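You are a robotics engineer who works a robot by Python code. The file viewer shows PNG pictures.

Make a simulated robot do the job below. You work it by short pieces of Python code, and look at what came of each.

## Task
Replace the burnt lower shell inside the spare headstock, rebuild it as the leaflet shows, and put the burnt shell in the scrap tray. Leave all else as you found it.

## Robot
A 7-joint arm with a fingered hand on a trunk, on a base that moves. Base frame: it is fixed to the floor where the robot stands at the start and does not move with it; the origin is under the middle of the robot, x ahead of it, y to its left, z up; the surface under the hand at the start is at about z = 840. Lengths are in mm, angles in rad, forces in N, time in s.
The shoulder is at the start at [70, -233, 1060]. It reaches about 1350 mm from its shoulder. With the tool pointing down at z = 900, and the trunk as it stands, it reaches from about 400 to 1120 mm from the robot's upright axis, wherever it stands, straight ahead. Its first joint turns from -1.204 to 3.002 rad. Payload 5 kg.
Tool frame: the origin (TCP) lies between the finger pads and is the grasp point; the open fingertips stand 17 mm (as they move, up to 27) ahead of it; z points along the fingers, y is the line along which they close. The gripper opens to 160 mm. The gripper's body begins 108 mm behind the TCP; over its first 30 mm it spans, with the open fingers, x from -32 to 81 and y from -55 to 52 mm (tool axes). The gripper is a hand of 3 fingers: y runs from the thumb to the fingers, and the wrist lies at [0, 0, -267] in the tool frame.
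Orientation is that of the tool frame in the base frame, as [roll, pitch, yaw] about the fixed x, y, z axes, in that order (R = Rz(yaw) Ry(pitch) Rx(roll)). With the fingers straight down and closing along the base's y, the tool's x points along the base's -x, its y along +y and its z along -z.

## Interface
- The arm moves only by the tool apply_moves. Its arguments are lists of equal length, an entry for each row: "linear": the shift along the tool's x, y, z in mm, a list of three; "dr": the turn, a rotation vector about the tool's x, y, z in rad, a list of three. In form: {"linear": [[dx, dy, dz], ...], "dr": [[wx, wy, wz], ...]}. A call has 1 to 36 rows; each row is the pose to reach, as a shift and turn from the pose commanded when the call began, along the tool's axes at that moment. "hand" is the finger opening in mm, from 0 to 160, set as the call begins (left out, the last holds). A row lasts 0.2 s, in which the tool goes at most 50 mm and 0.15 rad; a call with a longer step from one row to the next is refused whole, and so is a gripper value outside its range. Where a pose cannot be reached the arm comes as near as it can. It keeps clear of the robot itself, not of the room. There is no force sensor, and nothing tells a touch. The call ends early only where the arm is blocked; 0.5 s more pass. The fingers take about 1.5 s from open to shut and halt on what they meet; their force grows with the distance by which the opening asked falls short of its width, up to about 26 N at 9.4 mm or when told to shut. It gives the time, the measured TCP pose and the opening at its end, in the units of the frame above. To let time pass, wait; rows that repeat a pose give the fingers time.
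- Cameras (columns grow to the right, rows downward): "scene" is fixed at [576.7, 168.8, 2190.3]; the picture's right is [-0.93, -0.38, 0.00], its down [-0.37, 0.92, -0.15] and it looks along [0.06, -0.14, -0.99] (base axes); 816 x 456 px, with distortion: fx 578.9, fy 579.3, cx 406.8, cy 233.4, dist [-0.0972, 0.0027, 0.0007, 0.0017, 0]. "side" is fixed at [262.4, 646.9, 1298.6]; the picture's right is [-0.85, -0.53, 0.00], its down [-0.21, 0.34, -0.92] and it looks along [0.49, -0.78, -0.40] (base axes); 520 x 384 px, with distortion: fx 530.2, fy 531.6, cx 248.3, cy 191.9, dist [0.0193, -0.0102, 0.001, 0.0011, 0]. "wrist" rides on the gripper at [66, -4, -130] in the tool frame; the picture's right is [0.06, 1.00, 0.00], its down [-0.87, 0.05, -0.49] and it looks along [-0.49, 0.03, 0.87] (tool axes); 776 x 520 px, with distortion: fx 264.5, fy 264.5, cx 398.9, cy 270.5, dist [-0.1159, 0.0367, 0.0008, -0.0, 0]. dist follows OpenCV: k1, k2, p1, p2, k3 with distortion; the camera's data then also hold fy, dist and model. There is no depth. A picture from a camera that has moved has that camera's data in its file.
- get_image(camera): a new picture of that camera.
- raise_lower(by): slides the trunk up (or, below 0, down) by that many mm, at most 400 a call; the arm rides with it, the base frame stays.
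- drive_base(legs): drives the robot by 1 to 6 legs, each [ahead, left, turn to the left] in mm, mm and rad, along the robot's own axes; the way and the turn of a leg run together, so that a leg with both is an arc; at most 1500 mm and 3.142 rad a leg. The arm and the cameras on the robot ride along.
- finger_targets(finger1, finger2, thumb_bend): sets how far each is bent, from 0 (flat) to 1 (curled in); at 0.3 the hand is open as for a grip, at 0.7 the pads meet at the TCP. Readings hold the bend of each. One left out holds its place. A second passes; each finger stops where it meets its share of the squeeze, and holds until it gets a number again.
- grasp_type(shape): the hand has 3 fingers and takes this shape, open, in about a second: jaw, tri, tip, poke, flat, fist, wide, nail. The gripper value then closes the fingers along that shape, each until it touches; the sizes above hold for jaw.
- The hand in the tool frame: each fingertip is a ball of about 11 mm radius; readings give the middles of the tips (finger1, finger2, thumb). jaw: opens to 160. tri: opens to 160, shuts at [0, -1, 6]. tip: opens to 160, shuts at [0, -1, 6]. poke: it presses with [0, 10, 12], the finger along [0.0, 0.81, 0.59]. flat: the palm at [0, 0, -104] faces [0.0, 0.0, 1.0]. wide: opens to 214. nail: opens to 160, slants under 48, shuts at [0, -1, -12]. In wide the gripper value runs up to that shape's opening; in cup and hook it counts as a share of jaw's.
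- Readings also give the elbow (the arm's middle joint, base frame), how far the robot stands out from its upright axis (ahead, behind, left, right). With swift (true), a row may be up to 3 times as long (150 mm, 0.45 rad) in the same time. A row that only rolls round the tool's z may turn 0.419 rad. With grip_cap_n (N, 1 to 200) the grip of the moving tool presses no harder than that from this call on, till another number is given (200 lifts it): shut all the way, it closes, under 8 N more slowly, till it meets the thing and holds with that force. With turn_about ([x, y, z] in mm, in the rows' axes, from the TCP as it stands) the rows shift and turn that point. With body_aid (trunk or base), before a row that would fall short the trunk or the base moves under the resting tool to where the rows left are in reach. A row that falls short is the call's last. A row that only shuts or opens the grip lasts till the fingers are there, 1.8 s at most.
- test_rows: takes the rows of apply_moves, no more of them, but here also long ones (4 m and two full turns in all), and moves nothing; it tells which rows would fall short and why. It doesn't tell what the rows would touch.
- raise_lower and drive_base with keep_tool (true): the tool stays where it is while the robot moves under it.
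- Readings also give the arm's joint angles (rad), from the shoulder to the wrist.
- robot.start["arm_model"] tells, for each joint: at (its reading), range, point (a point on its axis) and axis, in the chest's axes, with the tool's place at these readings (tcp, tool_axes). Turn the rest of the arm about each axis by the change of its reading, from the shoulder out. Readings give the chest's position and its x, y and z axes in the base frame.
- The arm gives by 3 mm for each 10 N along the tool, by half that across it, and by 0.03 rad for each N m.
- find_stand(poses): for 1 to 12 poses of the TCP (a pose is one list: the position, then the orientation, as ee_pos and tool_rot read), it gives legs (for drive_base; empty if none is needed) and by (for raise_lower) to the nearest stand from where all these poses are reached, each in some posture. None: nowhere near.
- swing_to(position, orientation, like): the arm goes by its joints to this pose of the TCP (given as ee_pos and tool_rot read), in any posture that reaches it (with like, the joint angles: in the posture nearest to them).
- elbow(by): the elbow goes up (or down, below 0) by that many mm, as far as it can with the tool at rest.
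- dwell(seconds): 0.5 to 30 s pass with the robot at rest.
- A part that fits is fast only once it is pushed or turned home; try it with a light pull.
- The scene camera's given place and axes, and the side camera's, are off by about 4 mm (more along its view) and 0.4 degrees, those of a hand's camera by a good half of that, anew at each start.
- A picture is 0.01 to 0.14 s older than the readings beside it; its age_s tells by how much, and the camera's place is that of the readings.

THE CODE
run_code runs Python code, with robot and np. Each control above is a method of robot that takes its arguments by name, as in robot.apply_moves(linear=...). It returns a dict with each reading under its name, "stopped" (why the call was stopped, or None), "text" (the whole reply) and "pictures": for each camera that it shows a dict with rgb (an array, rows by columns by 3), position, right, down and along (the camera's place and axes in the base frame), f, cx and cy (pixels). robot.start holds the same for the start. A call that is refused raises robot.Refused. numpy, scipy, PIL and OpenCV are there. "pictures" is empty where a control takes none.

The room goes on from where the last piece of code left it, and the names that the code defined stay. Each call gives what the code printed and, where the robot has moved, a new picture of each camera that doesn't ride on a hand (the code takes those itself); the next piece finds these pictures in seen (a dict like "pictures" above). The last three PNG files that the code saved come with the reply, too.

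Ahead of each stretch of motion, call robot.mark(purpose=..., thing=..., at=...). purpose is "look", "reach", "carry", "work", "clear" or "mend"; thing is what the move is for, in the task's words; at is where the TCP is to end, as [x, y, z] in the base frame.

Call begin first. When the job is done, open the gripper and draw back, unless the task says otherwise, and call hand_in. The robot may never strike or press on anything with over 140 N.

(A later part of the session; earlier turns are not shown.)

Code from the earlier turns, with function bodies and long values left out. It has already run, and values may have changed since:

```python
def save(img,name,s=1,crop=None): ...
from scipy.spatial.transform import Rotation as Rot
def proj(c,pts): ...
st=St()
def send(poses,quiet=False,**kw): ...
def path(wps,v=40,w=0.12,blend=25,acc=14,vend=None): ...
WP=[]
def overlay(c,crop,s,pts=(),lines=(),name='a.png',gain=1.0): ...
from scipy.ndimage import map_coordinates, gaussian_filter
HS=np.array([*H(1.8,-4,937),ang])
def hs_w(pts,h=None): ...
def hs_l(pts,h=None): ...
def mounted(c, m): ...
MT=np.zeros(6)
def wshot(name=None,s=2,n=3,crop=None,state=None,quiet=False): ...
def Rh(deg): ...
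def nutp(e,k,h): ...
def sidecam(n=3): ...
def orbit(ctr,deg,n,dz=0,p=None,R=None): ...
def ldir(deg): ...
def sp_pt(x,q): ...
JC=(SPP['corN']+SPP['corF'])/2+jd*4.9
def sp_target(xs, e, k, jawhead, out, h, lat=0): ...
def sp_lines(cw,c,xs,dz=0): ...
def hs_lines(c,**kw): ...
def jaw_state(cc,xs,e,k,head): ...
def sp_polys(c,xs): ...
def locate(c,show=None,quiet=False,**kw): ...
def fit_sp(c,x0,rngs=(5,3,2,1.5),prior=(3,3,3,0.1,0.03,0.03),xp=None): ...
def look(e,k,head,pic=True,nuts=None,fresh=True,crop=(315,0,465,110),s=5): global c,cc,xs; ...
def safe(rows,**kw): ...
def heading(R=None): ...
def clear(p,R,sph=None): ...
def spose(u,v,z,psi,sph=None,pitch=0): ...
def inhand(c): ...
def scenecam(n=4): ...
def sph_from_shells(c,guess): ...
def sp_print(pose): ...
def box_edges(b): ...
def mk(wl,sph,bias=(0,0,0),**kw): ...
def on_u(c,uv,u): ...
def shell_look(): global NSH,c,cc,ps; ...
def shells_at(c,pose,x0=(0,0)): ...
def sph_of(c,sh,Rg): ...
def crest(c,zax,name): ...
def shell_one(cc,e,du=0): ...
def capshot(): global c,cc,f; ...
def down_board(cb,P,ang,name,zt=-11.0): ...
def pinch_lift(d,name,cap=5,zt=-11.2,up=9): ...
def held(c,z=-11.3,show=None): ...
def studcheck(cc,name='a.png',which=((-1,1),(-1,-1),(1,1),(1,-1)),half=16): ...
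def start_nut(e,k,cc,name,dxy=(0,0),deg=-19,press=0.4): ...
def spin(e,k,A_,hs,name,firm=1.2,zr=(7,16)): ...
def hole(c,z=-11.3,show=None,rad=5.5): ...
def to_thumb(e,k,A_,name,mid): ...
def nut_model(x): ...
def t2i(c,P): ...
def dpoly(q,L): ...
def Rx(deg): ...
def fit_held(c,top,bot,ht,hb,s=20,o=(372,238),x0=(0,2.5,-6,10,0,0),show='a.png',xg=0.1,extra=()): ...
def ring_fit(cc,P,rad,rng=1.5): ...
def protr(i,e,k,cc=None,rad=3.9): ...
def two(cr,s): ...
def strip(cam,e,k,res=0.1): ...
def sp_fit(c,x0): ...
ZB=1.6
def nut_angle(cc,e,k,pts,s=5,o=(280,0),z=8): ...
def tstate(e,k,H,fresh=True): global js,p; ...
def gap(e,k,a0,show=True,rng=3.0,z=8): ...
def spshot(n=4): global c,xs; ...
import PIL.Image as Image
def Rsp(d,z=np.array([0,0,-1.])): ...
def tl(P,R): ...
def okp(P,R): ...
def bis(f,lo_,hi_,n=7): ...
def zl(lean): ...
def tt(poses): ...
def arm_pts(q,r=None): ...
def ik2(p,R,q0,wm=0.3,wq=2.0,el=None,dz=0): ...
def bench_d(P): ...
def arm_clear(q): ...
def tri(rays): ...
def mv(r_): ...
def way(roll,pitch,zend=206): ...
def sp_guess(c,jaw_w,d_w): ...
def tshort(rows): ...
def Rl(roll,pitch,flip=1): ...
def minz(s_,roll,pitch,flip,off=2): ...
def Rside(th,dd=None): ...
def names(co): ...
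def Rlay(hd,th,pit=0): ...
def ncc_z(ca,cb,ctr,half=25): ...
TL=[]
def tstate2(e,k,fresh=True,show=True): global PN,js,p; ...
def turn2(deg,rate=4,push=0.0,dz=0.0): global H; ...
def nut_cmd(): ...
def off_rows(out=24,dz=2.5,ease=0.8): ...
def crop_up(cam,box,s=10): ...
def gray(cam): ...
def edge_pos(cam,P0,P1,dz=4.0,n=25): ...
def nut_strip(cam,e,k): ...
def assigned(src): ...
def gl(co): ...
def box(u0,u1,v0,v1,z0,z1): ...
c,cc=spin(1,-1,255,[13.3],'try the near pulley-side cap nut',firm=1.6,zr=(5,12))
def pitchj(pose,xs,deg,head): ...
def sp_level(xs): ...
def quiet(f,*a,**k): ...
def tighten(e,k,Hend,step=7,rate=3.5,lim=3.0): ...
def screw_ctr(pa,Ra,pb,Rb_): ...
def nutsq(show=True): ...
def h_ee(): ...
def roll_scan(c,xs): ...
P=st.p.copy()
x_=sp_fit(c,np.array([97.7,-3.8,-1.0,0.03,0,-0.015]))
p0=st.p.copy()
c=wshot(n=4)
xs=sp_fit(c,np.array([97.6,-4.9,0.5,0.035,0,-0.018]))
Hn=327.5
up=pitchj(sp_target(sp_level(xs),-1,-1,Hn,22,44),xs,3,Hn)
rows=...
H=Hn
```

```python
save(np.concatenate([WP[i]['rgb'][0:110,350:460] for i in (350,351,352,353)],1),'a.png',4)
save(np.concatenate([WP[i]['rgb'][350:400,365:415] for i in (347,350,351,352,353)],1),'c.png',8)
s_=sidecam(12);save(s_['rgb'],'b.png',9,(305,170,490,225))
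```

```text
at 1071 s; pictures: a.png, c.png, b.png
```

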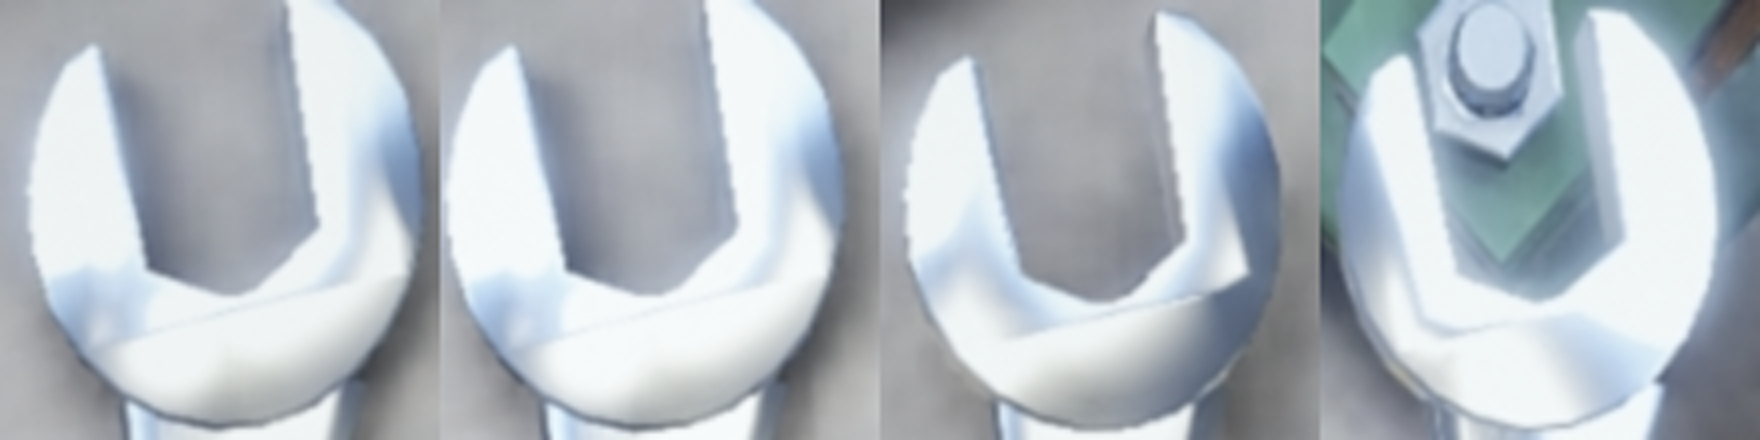

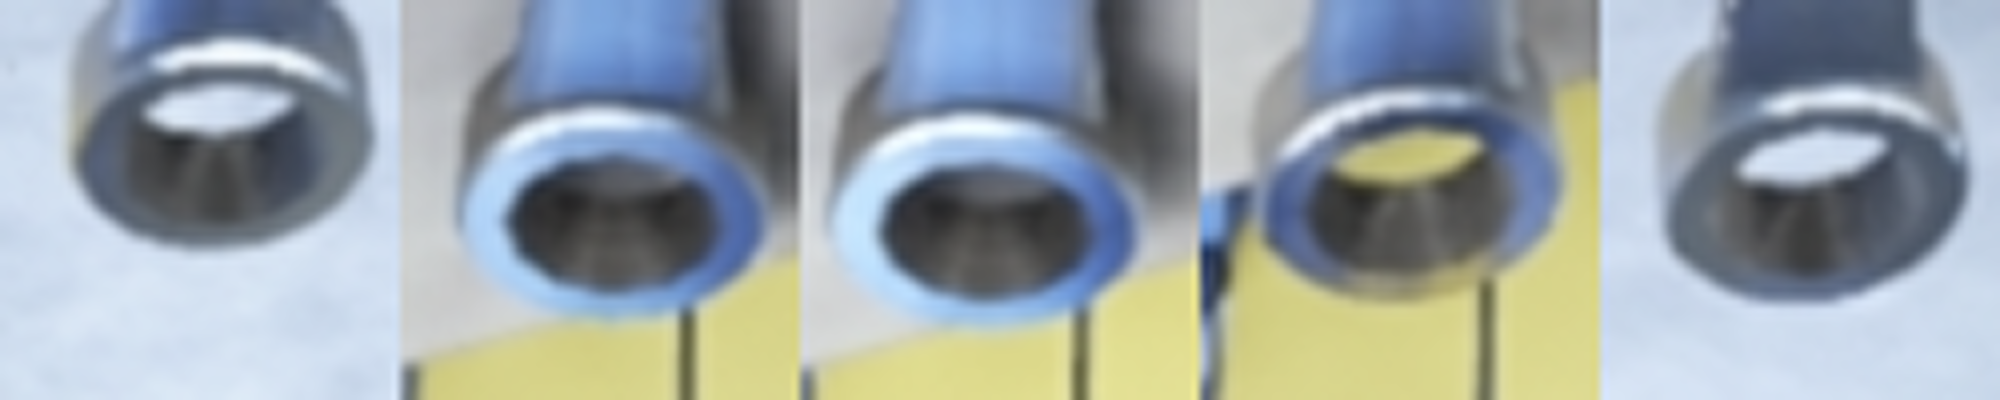

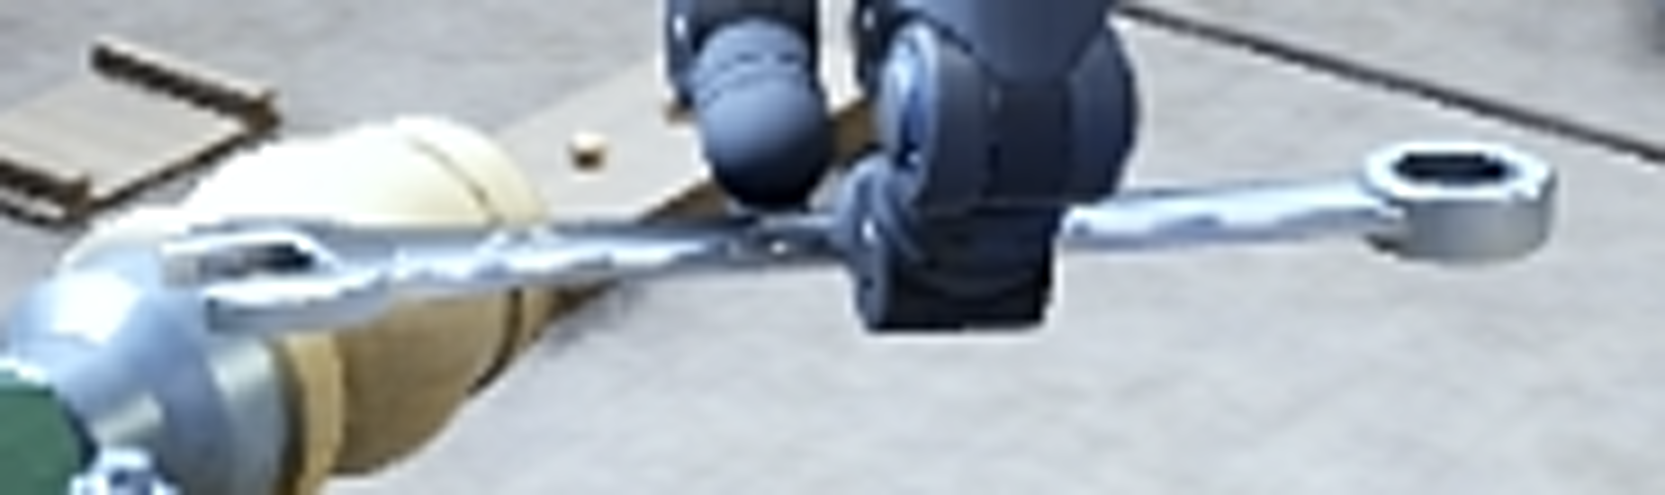

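```python
import cv2
XS0=np.array([97.4,-4.6,1.5,np.radians(9.5),0,np.radians(-1.1)]);REF=WP[353]['rgb'].copy()
def hp(im): 
    g_=im.astype(np.float32).mean(2);return np.abs(cv2.GaussianBlur(g_,(0,0),0.6)-cv2.GaussianBlur(g_,(0,0),1.8))
def slip(rgb):
    out=[]
    a_,b_=hp(REF),hp(rgb)
    for (x0,y0,x1,y1) in((392,135,418,175),(396,222,408,312)):
        T_=a_[y0:y1,x0:x1];S_=b_[y0-22:y1+22,x0-14:x1+14];m_=cv2.matchTemplate(S_,T_,cv2.TM_CCOEFF_NORMED);iy,ix=np.unravel_index(m_.argmax(),m_.shape)
        def sub(v,i): return 0 if i in(0,len(v)-1) else 0.5*(v[i-1]-v[i+1])/(v[i-1]-2*v[i]+v[i+1])
        out.append((round(ix-14+sub(m_[iy],ix),1),round(iy-22+sub(m_[:,ix],iy),1),round(float(m_.max()),2)))
    return out
def look(e,k,head,pic=True,nuts=None,fresh=True,crop=(315,0,465,110),s=5):
    global c,cc,xs,SL
    c=wshot(quiet=True) if fresh else mounted(WP[-1],MT)
    c['sm']=[gaussian_filter(c['rgb'][...,k_].astype(float),0.5) for k_ in range(3)]
    SL=slip(c['rgb']);x0=XS0.copy()
    if SL[0][2]>0.45:
        x0[0]-=SL[0][1]/2.15
        if SL[1][2]>0.35:
            y1,y2=SL[0][0]/2.05,SL[1][0]/1.8;yaw=(y1-y2)/52;x0[5]+=yaw;x0[1]+=y1+yaw*44
    xs,uv,ln,md=fit_sp(c,x0,rngs=(1.5,1.2),prior=(0.15,0.5,0.15,0.001,0.001,0.004),xp=x0)
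    print('spanner in hand',xs[:3],np.degrees(xs[3:]),round(md,2),len(uv),'slip px',SL)
    c['polys']=WP[-1]['polys']=sp_polys(c,xs)
    cc=locate(c,**({} if nuts is None else dict(nuts=nuts)))
    js,p=jaw_state(cc,xs,e,k,head);print('jaw: out, lateral, height, angle',js)
    if pic: overlay(cc,crop,s,lines=sp_lines(cc,cc,xs)+hs_lines(cc,nuts=()),name='a.png',gain=1.0)
    return js,p
def sp_level(xs):
    x_=xs.copy();x_[3]-=np.radians(2.2);return x_
for i in(350,351,352,347,333): print(i,slip(WP[i]['rgb']))
js,p=look(-1,-1,H,nuts=(),crop=(280,0,520,140),fresh=False)
Image.open('a.png').save('b.png')
g=gap(-1,-1,58)
```

```text
350 [(np.float64(2.7), np.float64(1.1), 0.57), (np.float64(1.2), np.float64(2.9), 0.46)]
351 [(np.float64(-1.9), np.float64(1.8), 0.55), (np.float64(-2.9), np.float64(3.5), 0.46)]
352 [(np.float64(0.8), np.float64(0.2), 0.76), (np.float64(-0.0), np.float64(0.0), 0.52)]
347 [(np.float64(3.1), np.float64(-1.2), 0.57), (np.float64(2.0), np.float64(-2.9), 0.6)]
333 [(np.float64(-3.4), np.float64(-2.2), 0.75), (np.float64(-4.0), np.float64(-2.8), 0.64)]
spanner in hand [97.38 -4.89  1.49] [ 9.5  -0.   -1.14] 0.29 283 slip px [(np.float64(0.0), np.float64(-0.0), 1.0), (np.float64(-0.0), np.float64(0.0), 1.0)]
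  fit: tcp shift [ 0.9  -0.01 -0.08] rot [ 0.79 -0.25  0.05] n 23 md 0.1
jaw: out, lateral, height, angle [22.43  1.37 46.35 -0.02]
  nut flats 59.3 (score 36, off [-2.6 -0.7]) -> jaw heading wanted 329.3; out, lat, h, angle [20.59  2.3  46.37 -1.77] ee z 52.3
at 1071 s; pictures: b.png, a.png
```

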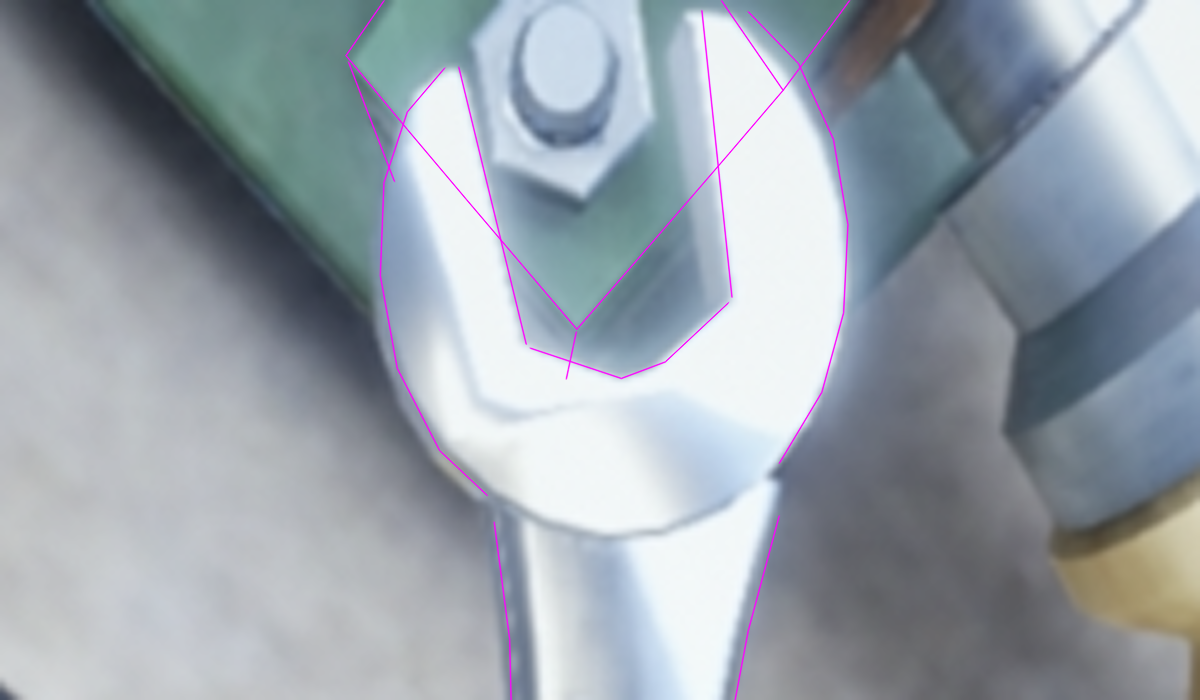

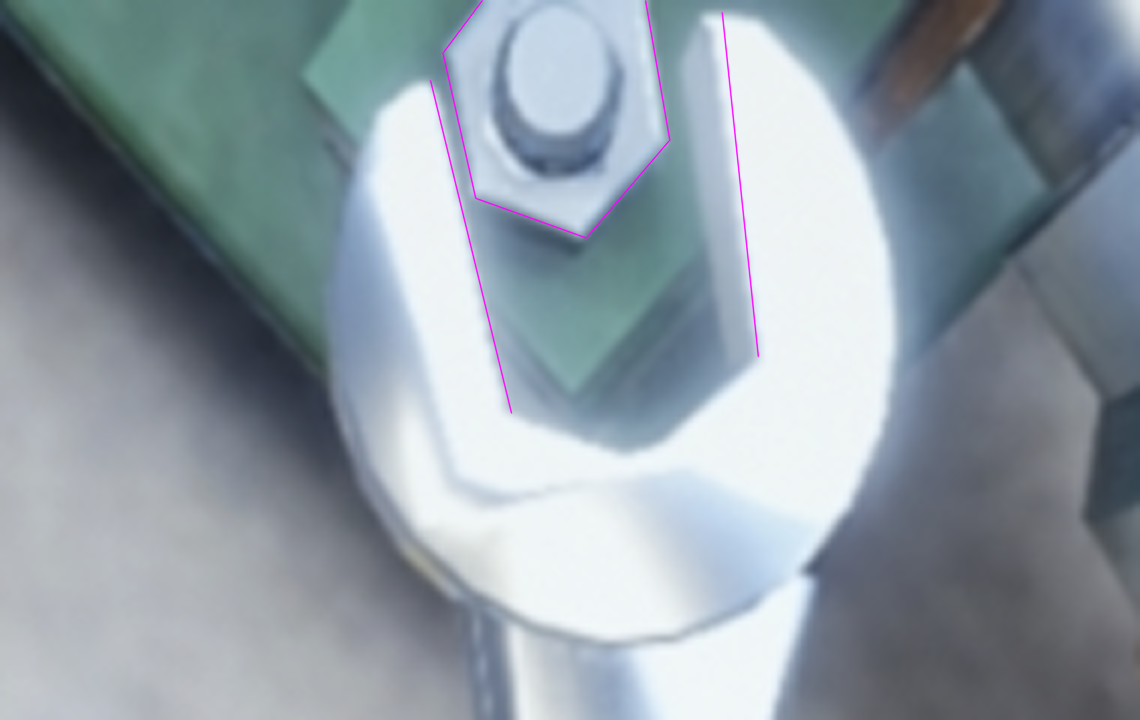

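```python
def Rjaw(head,pitch): return pitchj(sp_target(sp_level(xs),1,1,head,0,0),xs,pitch,head)[1]
def jaw_to(dout,dlat,dh,head,pitch):
    "commanded pose with the jaw's centre shifted (out, left, up) and the spanner level across"
    jt=sp_pt(xs,JC);Rn=Rjaw(head,pitch)
    return st.p+st.R@jt-dout*ldir(head)+dlat*ldir(head+90)+np.array([0,0,dh])-Rn@jt,Rn
H=328.8;PITCH=4
t1=jaw_to(24-20.6,-2.1,7.2-47.0,H,PITCH)
print(hs_l(t1[0]),np.degrees(Rot.from_matrix(t1[1]@st.R.T).magnitude()))
robot.mark(purpose='work',thing='spanner on the near chuck-side cap nut',at=t1[0].tolist())
r=safe(path([(t1[0]+[0,0,18],t1[1],10),(t1[0]+[0,0,6],t1[1],8),(t1[0],t1[1],4)],v=12,w=0.05,acc=5,blend=5))
js,p=look(-1,-1,H,nuts=(),crop=(280,0,520,140))
print('ee z',st.last['ee_pos'][2]-HS[2],h_ee())
s_=sidecam(10);overlay(s_,(295,208,375,258),14,lines=sp_lines(cc,s_,xs,ZB)[:2],name='b.png')
```

```text
[-176.31 -128.     12.53] 6.3130222162700695
t 1072.5 pos [439.1 -56.2 948.6] H [-174.84 -133.34  948.6 ] err [-2.3   1.24  1.02] rot err [-3.5 -1.9  2.4] open 8.2 stop None
   tips [[15.3, 13.8, -10.5], [-14.6, 13.9, -11.3], [-0.3, -18.7, -12.4]] q [1.904, 0.817, -2.168, 2.309, -1.323, -0.106, -2.255]
spanner in hand [97.38 -4.6   1.49] [ 9.5   0.   -0.88] 0.3 273 slip px [(np.float64(0.2), np.float64(0.1), 0.83), (np.float64(-0.1), np.float64(-0.1), 0.77)]
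  fit: tcp shift [ 1.03  0.73 -0.04] rot [ 0.47 -0.84  0.07] n 23 md 0.06
jaw: out, lateral, height, angle [23.78  0.76  6.26 -0.17]
ee z 13.55407680614826 6.382801670055164
at 1073 s; pictures: scene, side, a.png, b.png
```

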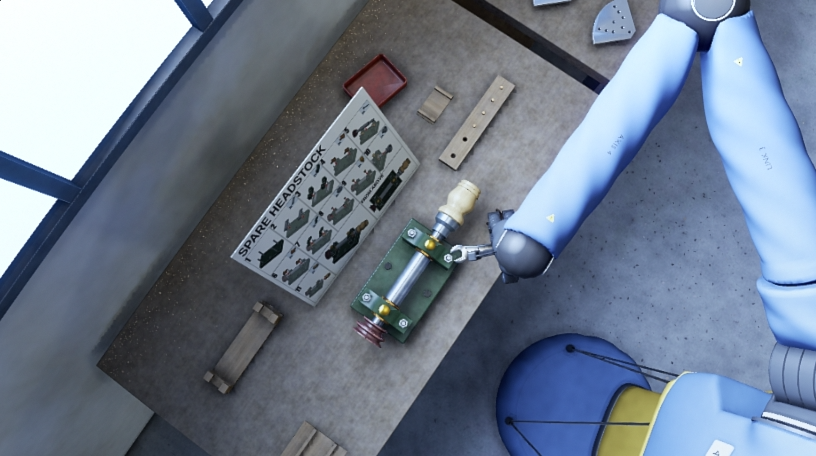

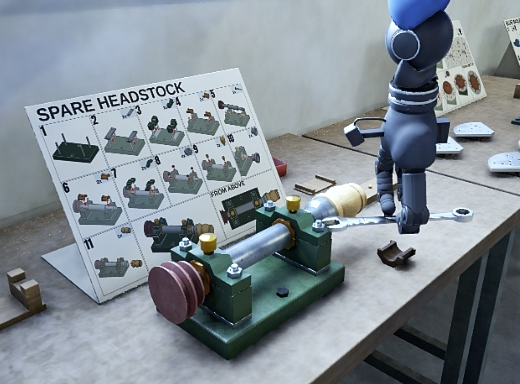

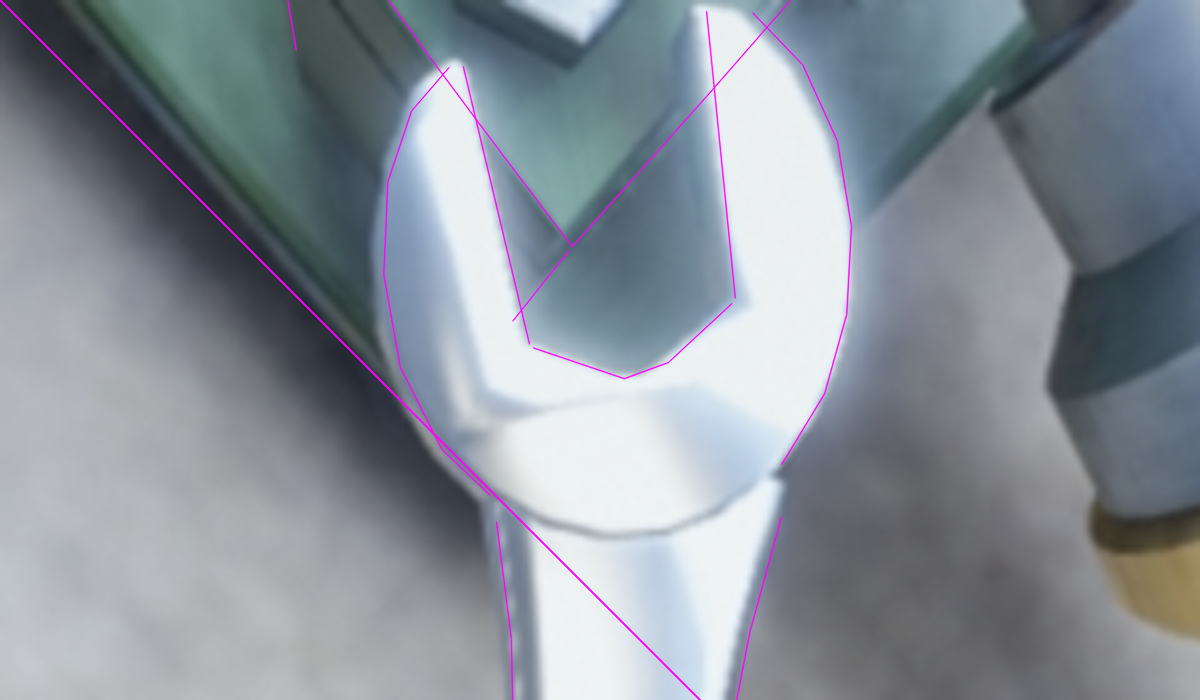

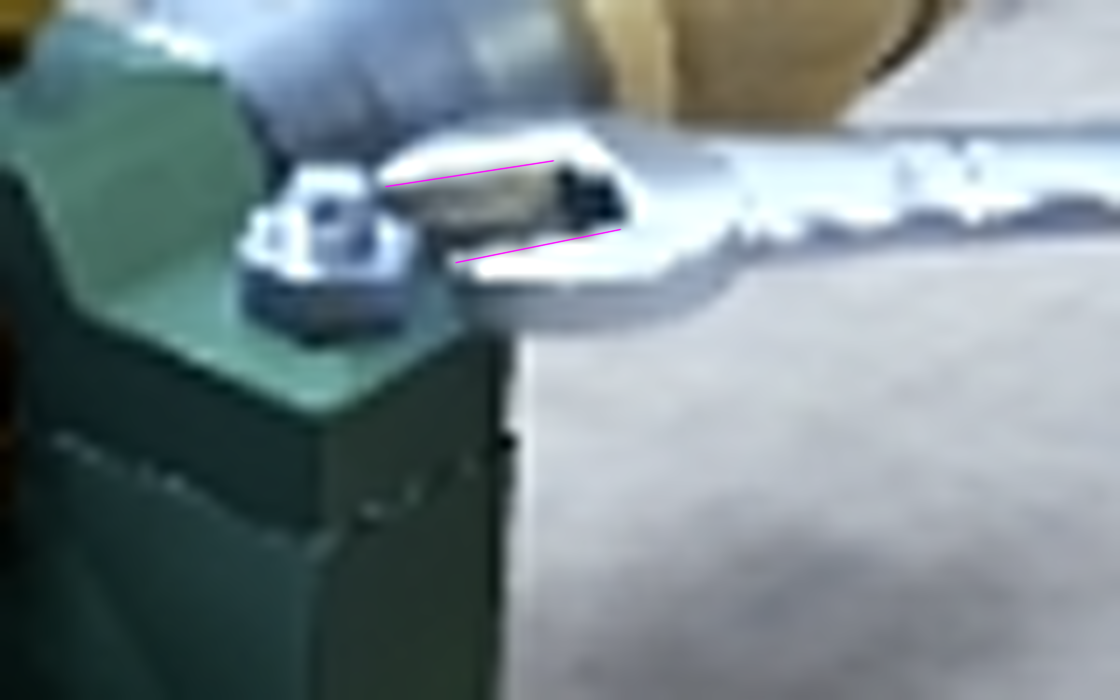

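```python
def slide(dist,dlat=0,dh=0):
    p0=st.p.copy();ax=ldir(H)*np.cos(np.radians(PITCH))
    return send([(p0+ax*dist*s+(ldir(H+90)*dlat+[0,0,dh])*min(1,s*6),st.R) for s in(0.08,0.2,0.34,0.49,0.64,0.79,0.92,1)],quiet=True)
def tst(e,k):
    (o_,l_),txt=quiet(tstate2,e,k);print(txt.strip().split('\n')[-1],'| slip',[s_[:2] if s_[2]>.4 else '?' for s_ in np.array(SL).tolist()],'h_ee %.1f'%h_ee());return o_,l_
slide(21.5,-0.2,0.2)
tst(-1,-1)
s_=sidecam(10);overlay(s_,(295,208,375,258),14,lines=sp_lines(cc,s_,xs,ZB)[:2],name='b.png')
```

```text
cmd 328.8 jaw 327.6 nut 327.6 (flats 57.6, score 39) out 3.7 lat -0.6 h 10.1 | lag tool [-0.6 -0.  -2.9] yaw 0.00 tips y [13.8, 13.9, -18.7] z [-10.5, -11.3, -12.4] | slip [[1.7, 0.2], [-0.1, -0.1]] h_ee 7.9
at 1077 s; pictures: scene, side, a.png, b.png
```

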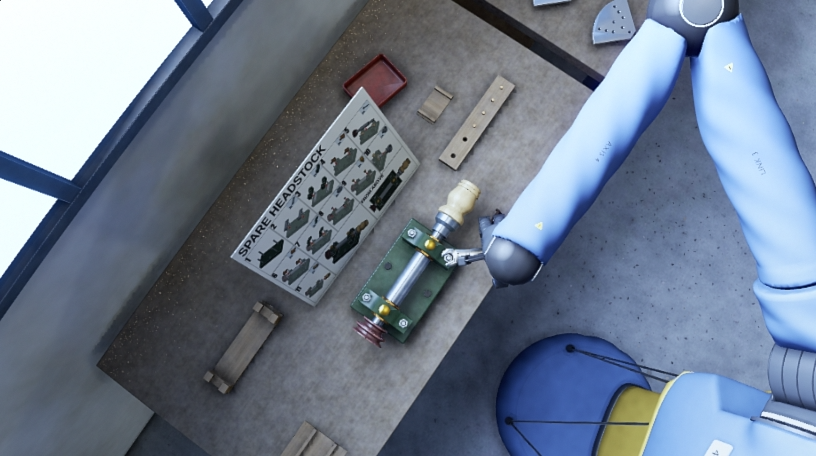

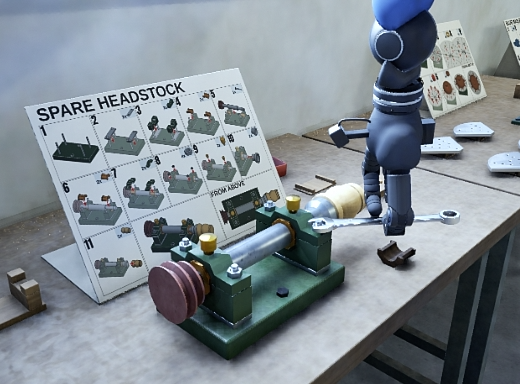

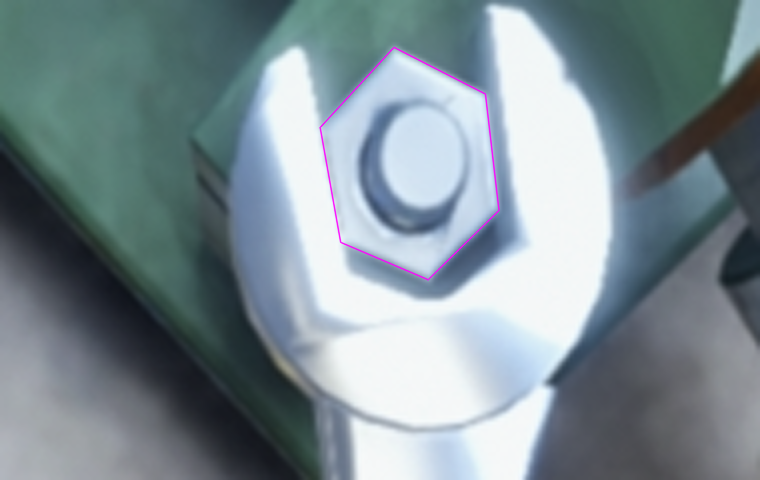

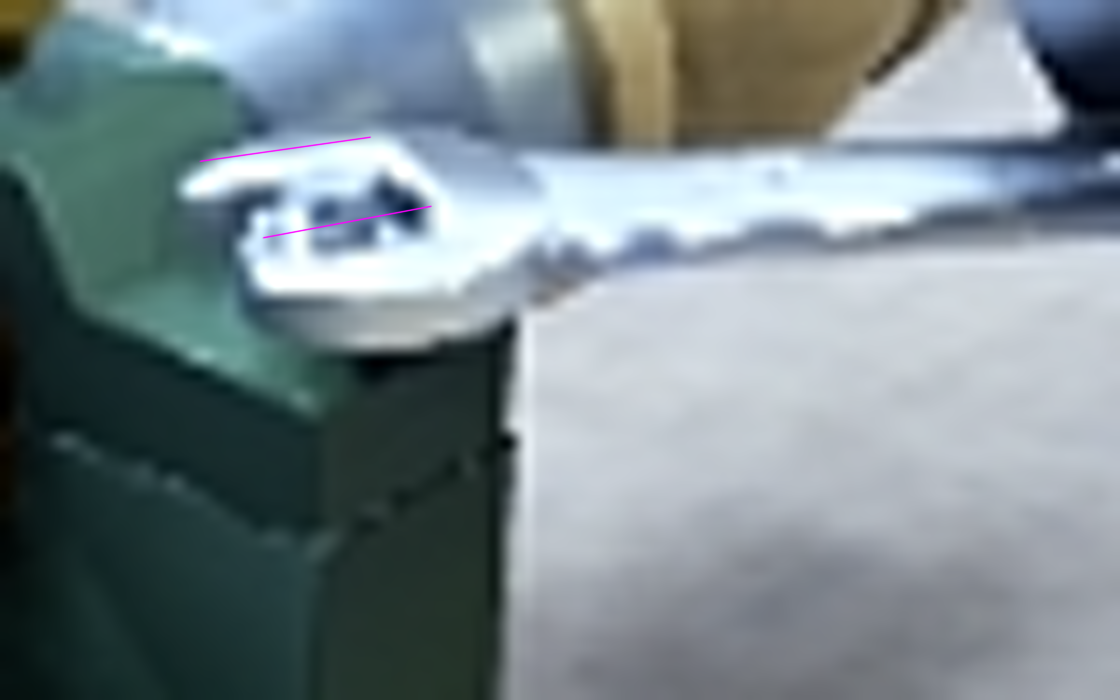

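```python
ref=TL[-1]
def stalled(ref):
    t=TL[-1];dy=np.mean([t['tips'][i][1]-ref['tips'][i][1] for i in(0,1)])
    return (t['nut']-t['H'])-(ref['nut']-ref['H'])>3.2 or dy>2.0
robot.mark(purpose='work',thing='tighten the near chuck-side cap nut',at=orbit(nutp(-1,-1,0),-60,1)[0][0].tolist())
turn2(-6,rate=3,push=1.0,dz=-0.8);o_,l_=tst(-1,-1)
if not stalled(ref):
    turn2(273.5-H,rate=5,push=np.clip(o_-1.8,-1,1.5));o_,l_=tst(-1,-1)
    s_=sidecam(10);save(s_['rgb'],'b.png',14,(295,208,375,258))
```

```text
cmd 322.8 jaw 321.5 nut 322.8 (flats 52.8, score 35) out 2.4 lat -1.1 h 7.1 | lag tool [-1.2 -2.7 -2.2] yaw -0.02 tips y [13.8, 13.9, -18.7] z [-10.5, -11.3, -12.4] | slip [[2.2, 0.5], [-0.1, -0.1]] h_ee 6.7
  cmd 273.5 jaw 272.9 nut 276.2 (flats 6.2, score 37) out 1.5 lat -1.2 h 6.9 | lag tool [-2.9 -0.  -2.8] yaw 0.12 tips y [15.0, 13.9, -18.7] z [-11.2, -11.3, -12.4] | slip [[1.5, 1.0], [0.0, 0.1]] h_ee 6.6
at 1085 s; pictures: scene, side, a.png, b.png
```

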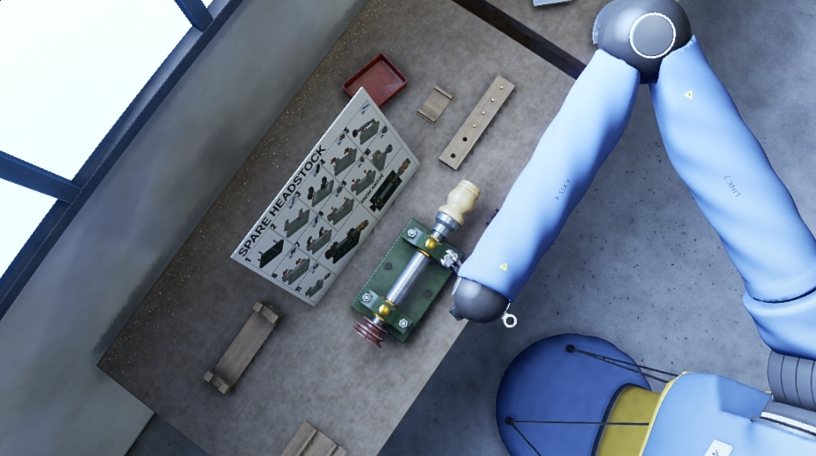

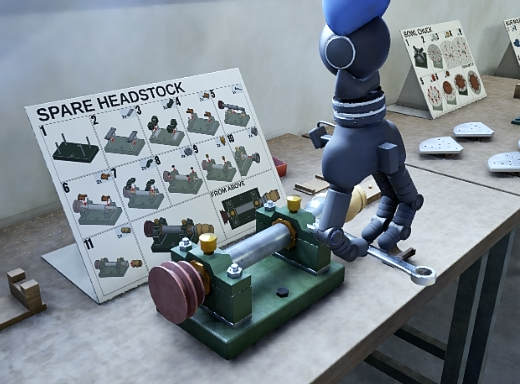

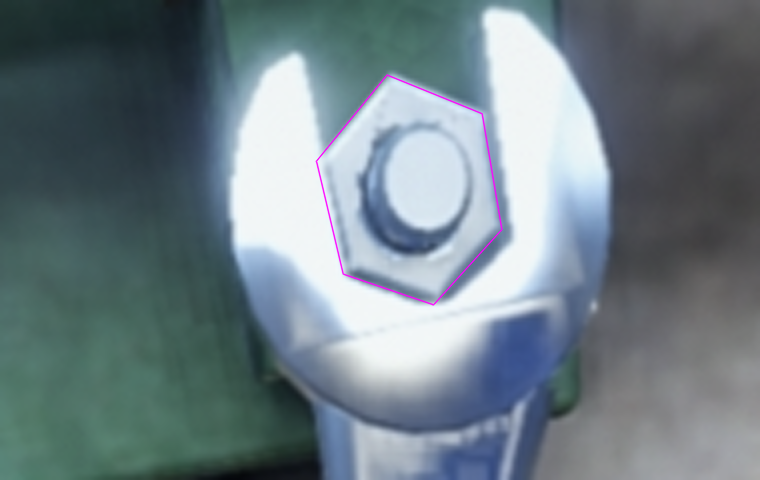

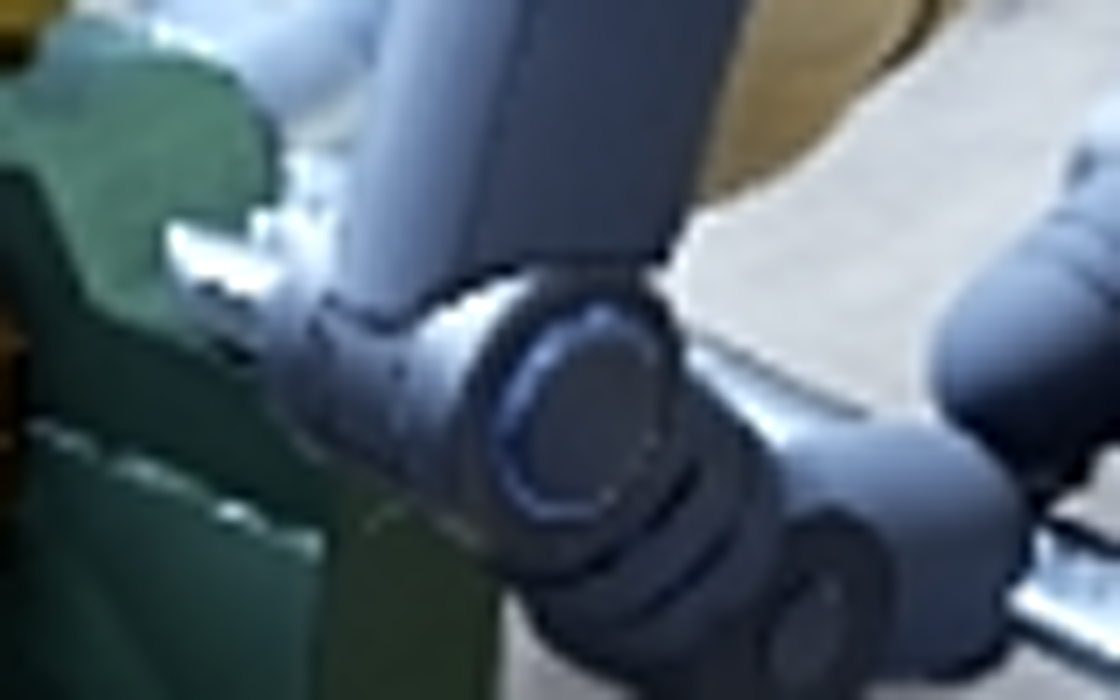

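```python
ref=TL[-1];CT_=nut_cmd()
turn2(-11,rate=3);o_,l_=tst(-1,-1)
print(stalled(ref))
```

```text
cmd 262.5 jaw 262.4 nut 265.3 (flats 55.3, score 39) out 0.8 lat 0.0 h 7.3 | lag tool [-2.8  0.3 -2.7] yaw 0.05 tips y [15.0, 14.7, -18.7] z [-11.2, -11.0, -12.4] | slip [[0.9, 1.0], [0.2, 0.2]] h_ee 6.9
False
at 1089 s; pictures: scene, side, a.png
```

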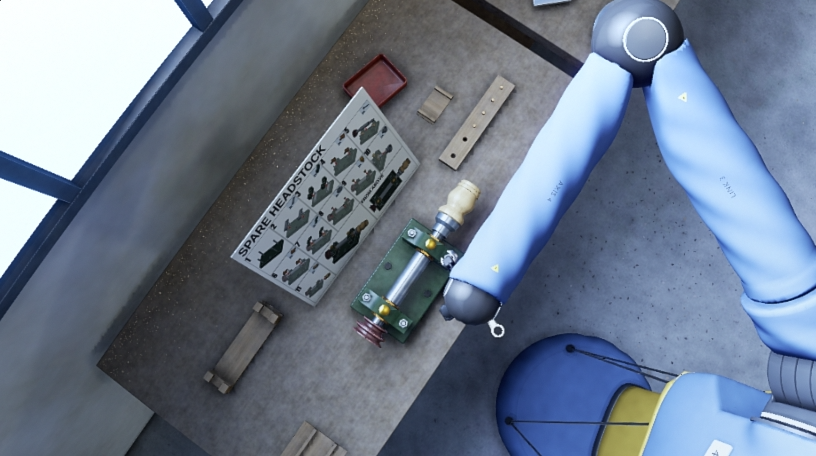

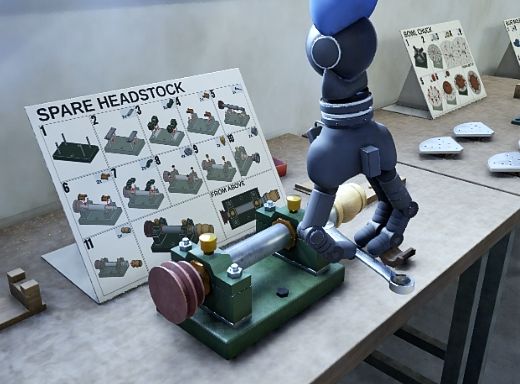

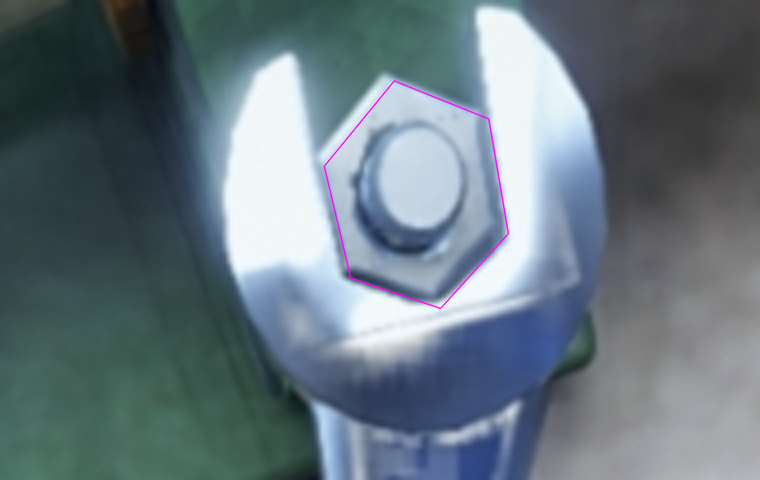

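```python
def turn3(deg,ctr,rate=4,push=0.0,dz=0.0):
    global H
    n=max(int(np.ceil(abs(deg)/rate))+2,3);w=np.array([min(1,0.4+0.3*i,0.5+0.5*(n-1-i)) for i in range(n)]);s=np.cumsum(w)/w.sum();rows=[]
    for i,a in enumerate(s):
        f=min(1,(i+1)/3);rows+=orbit(ctr,deg*a,1,p=st.p+ldir(H)*push*f+[0,0,dz*f])
    r=safe(rows,quiet=True);H+=deg
    return r
print(hs_l(CT_))
turn3(-6,CT_,rate=3,push=-0.4);o_,l_=tst(-1,-1)
if not stalled(ref):
    print(hs_l(nut_cmd()))
    robot.mark(purpose='work',thing='tighten the near chuck-side cap nut',at=orbit(CT_,205-H,1)[0][0].tolist())
    turn3(213.5-H,CT_,rate=5,dz=0.3);o_,l_=tst(-1,-1);print(hs_l(nut_cmd()))
```

```text
[-86.09 -47.03   6.13]
  cmd 256.5 jaw 256.6 nut 260.2 (flats 50.2, score 40) out 1.3 lat -1.0 h 6.0 | lag tool [-2.9  0.4 -2.1] yaw 0.08 tips y [15.0, 14.7, -18.7] z [-11.2, -11.0, -12.4] | slip [[1.1, 1.0], [0.3, 0.1]] h_ee 5.6
[-85.83 -47.46   6.92]
  cmd 213.5 jaw 215.6 nut 217.8 (flats 7.8, score 39) out 1.7 lat -0.2 h 7.3 | lag tool [-1.9  4.7 -0.7] yaw 0.54 tips y [15.0, 16.0, -17.3] z [-11.2, -11.3, -13.7] | slip [[-0.3, 1.0], [1.9, 0.1]] h_ee 5.6
[-85.61 -45.41   5.52]
at 1095 s; pictures: scene, side, a.png
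```

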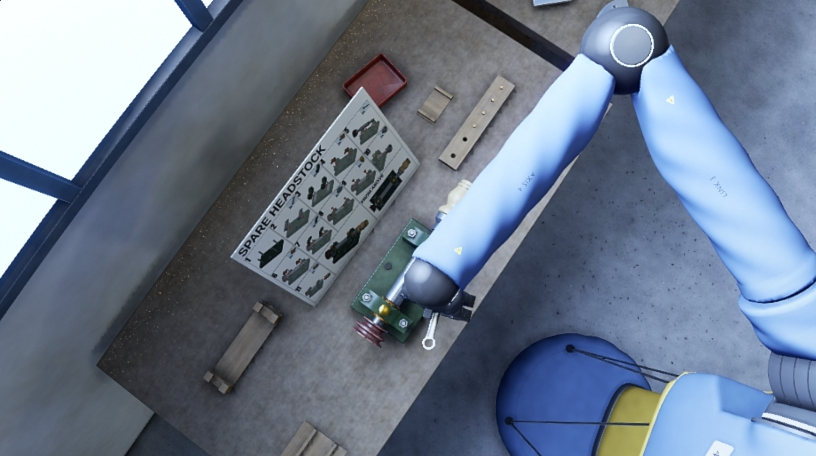

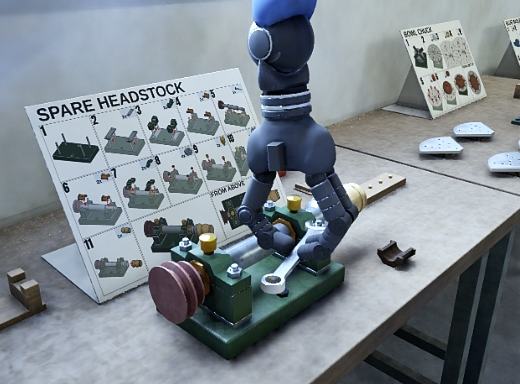

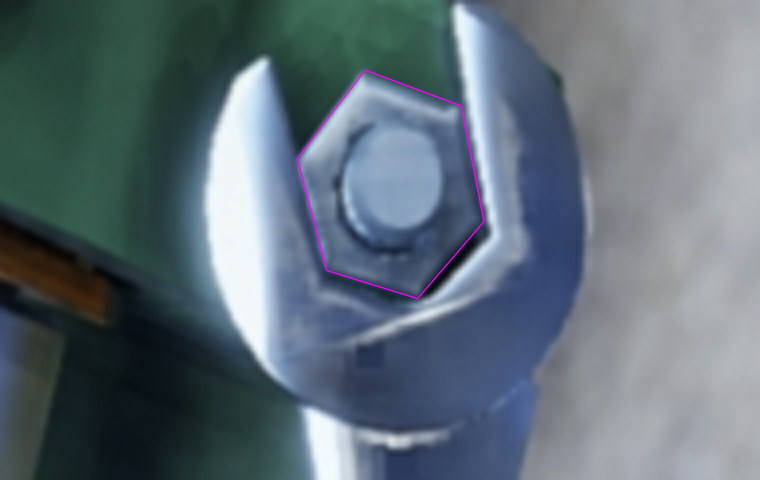

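```python
rows=[orbit(CT_,a_,1)[0] for a_ in(0,-1.2,-2.8,-4)]
r=safe(rows,quiet=True,hand=0,grip_cap_n=22);H-=4
o_,l_=tst(-1,-1)
```

```text
cmd 209.5 jaw 212.1 nut 215.7 (flats 5.7, score 38) out 2.0 lat -0.6 h 7.9 | lag tool [-2.1  4.5 -1.6] yaw 0.47 tips y [15.0, 16.0, -17.3] z [-11.2, -11.3, -13.7] | slip [[-0.1, 1.0], [2.0, -0.0]] h_ee 5.5
at 1098 s; pictures: scene, side, a.png
```

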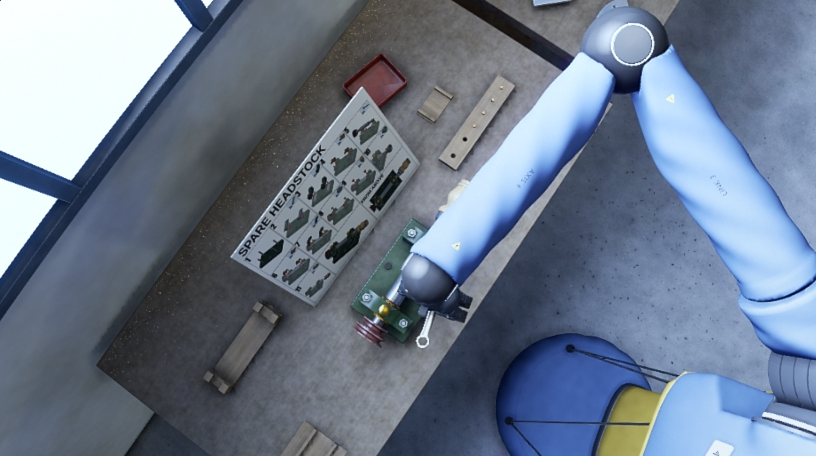

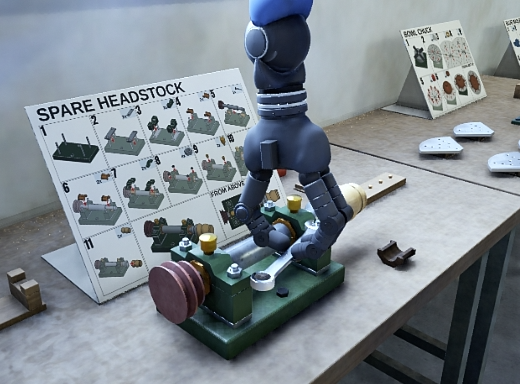

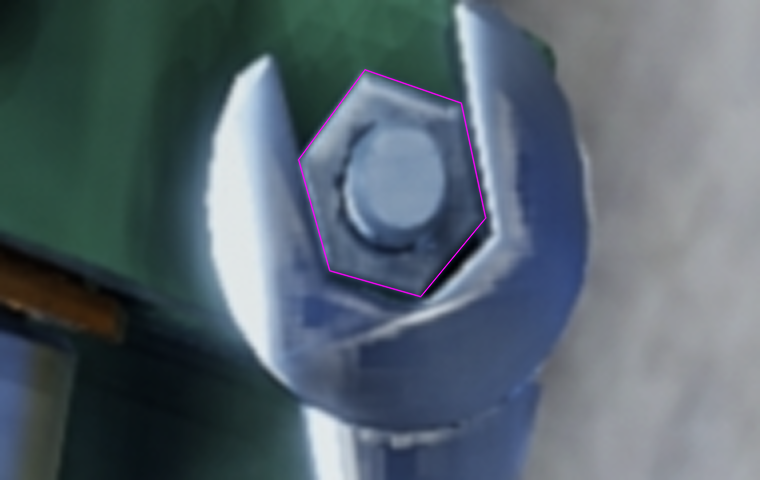

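```python
ref=TL[-1]
for i in range(3):
    turn3(-4,CT_,rate=3);o_,l_=tst(-1,-1)
    t=TL[-1];dy=np.mean([t['tips'][j][1]-ref['tips'][j][1] for j in(0,1)])+t['err'][1]-ref['err'][1]
    print('  give',round(dy,1))
    if dy>2.8: break
```

```text
cmd 205.5 jaw 207.4 nut 209.7 (flats 59.7, score 40) out 1.0 lat -0.8 h 6.1 | lag tool [-0.5  3.8 -0.9] yaw 0.44 tips y [15.0, 16.0, -15.7] z [-11.2, -11.3, -13.0] | slip [[1.0, 1.0], [2.2, -0.0]] h_ee 6.0
  give -0.7
  cmd 201.5 jaw 203.6 nut 205.8 (flats 55.8, score 39) out 0.9 lat -0.6 h 6.5 | lag tool [-1.6  5.1 -1.2] yaw 0.58 tips y [15.0, 16.0, -15.7] z [-11.2, -11.3, -13.0] | slip [[0.2, 1.0], [2.1, 0.0]] h_ee 6.6
  give 0.6
  cmd 197.5 jaw 199.7 nut 202.9 (flats 52.9, score 39) out 0.8 lat -0.5 h 6.3 | lag tool [-1.9  4.7 -1.3] yaw 0.59 tips y [15.0, 16.0, -15.7] z [-11.2, -11.3, -13.0] | slip [[0.1, 1.0], [2.1, 0.1]] h_ee 6.3
  give 0.2
at 1108 s; pictures: scene, side, a.png
```

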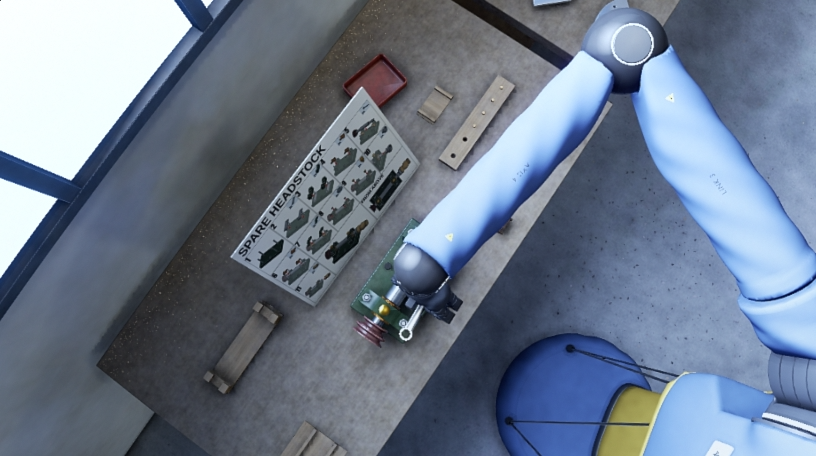

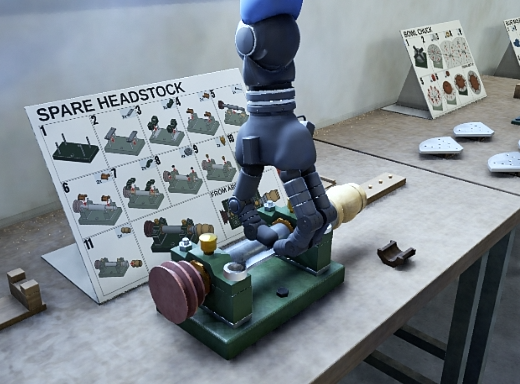

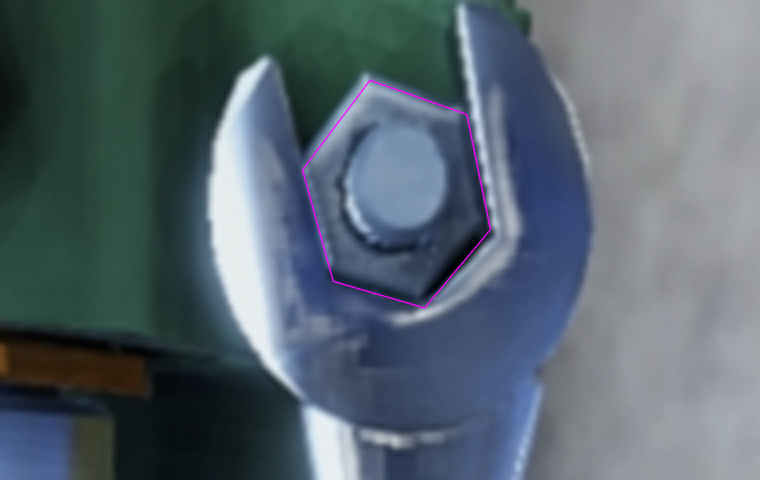

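```python
rows=[orbit(CT_,a_,1)[0] for a_ in(1.5,3.4,4.6)]
robot.mark(purpose='clear',thing='spanner off the near chuck-side cap nut',at=rows[-1][0].tolist())
r=safe(rows,quiet=True);H+=4.6
o_,l_=tst(-1,-1)
for i in range(len(WP)-6,len(WP)):
    cw=mounted(WP[i],MT);uv=proj(cw,[nutp(1,-1,8),nutp(1,1,8)]);print(i,np.round(uv).tolist())
save(c['rgb'],'w.png',2)
```

```text
cmd 202.1 jaw 201.9 nut 204.1 (flats 54.1, score 40) out 1.0 lat -0.5 h 7.0 | lag tool [-1.8  1.5 -2.6] yaw -0.06 tips y [15.0, 14.6, -17.3] z [-11.2, -11.1, -13.7] | slip [[3.1, 1.1], [1.7, 0.1]] h_ee 6.1
360 [[304.0, 336.0], [147.0, 308.0]]
361 [[322.0, 338.0], [171.0, 318.0]]
362 [[340.0, 342.0], [194.0, 331.0]]
363 [[355.0, 341.0], [212.0, 337.0]]
364 [[372.0, 340.0], [233.0, 343.0]]
365 [[359.0, 340.0], [217.0, 335.0]]
at 1109 s; pictures: scene, side, a.png, w.png
```

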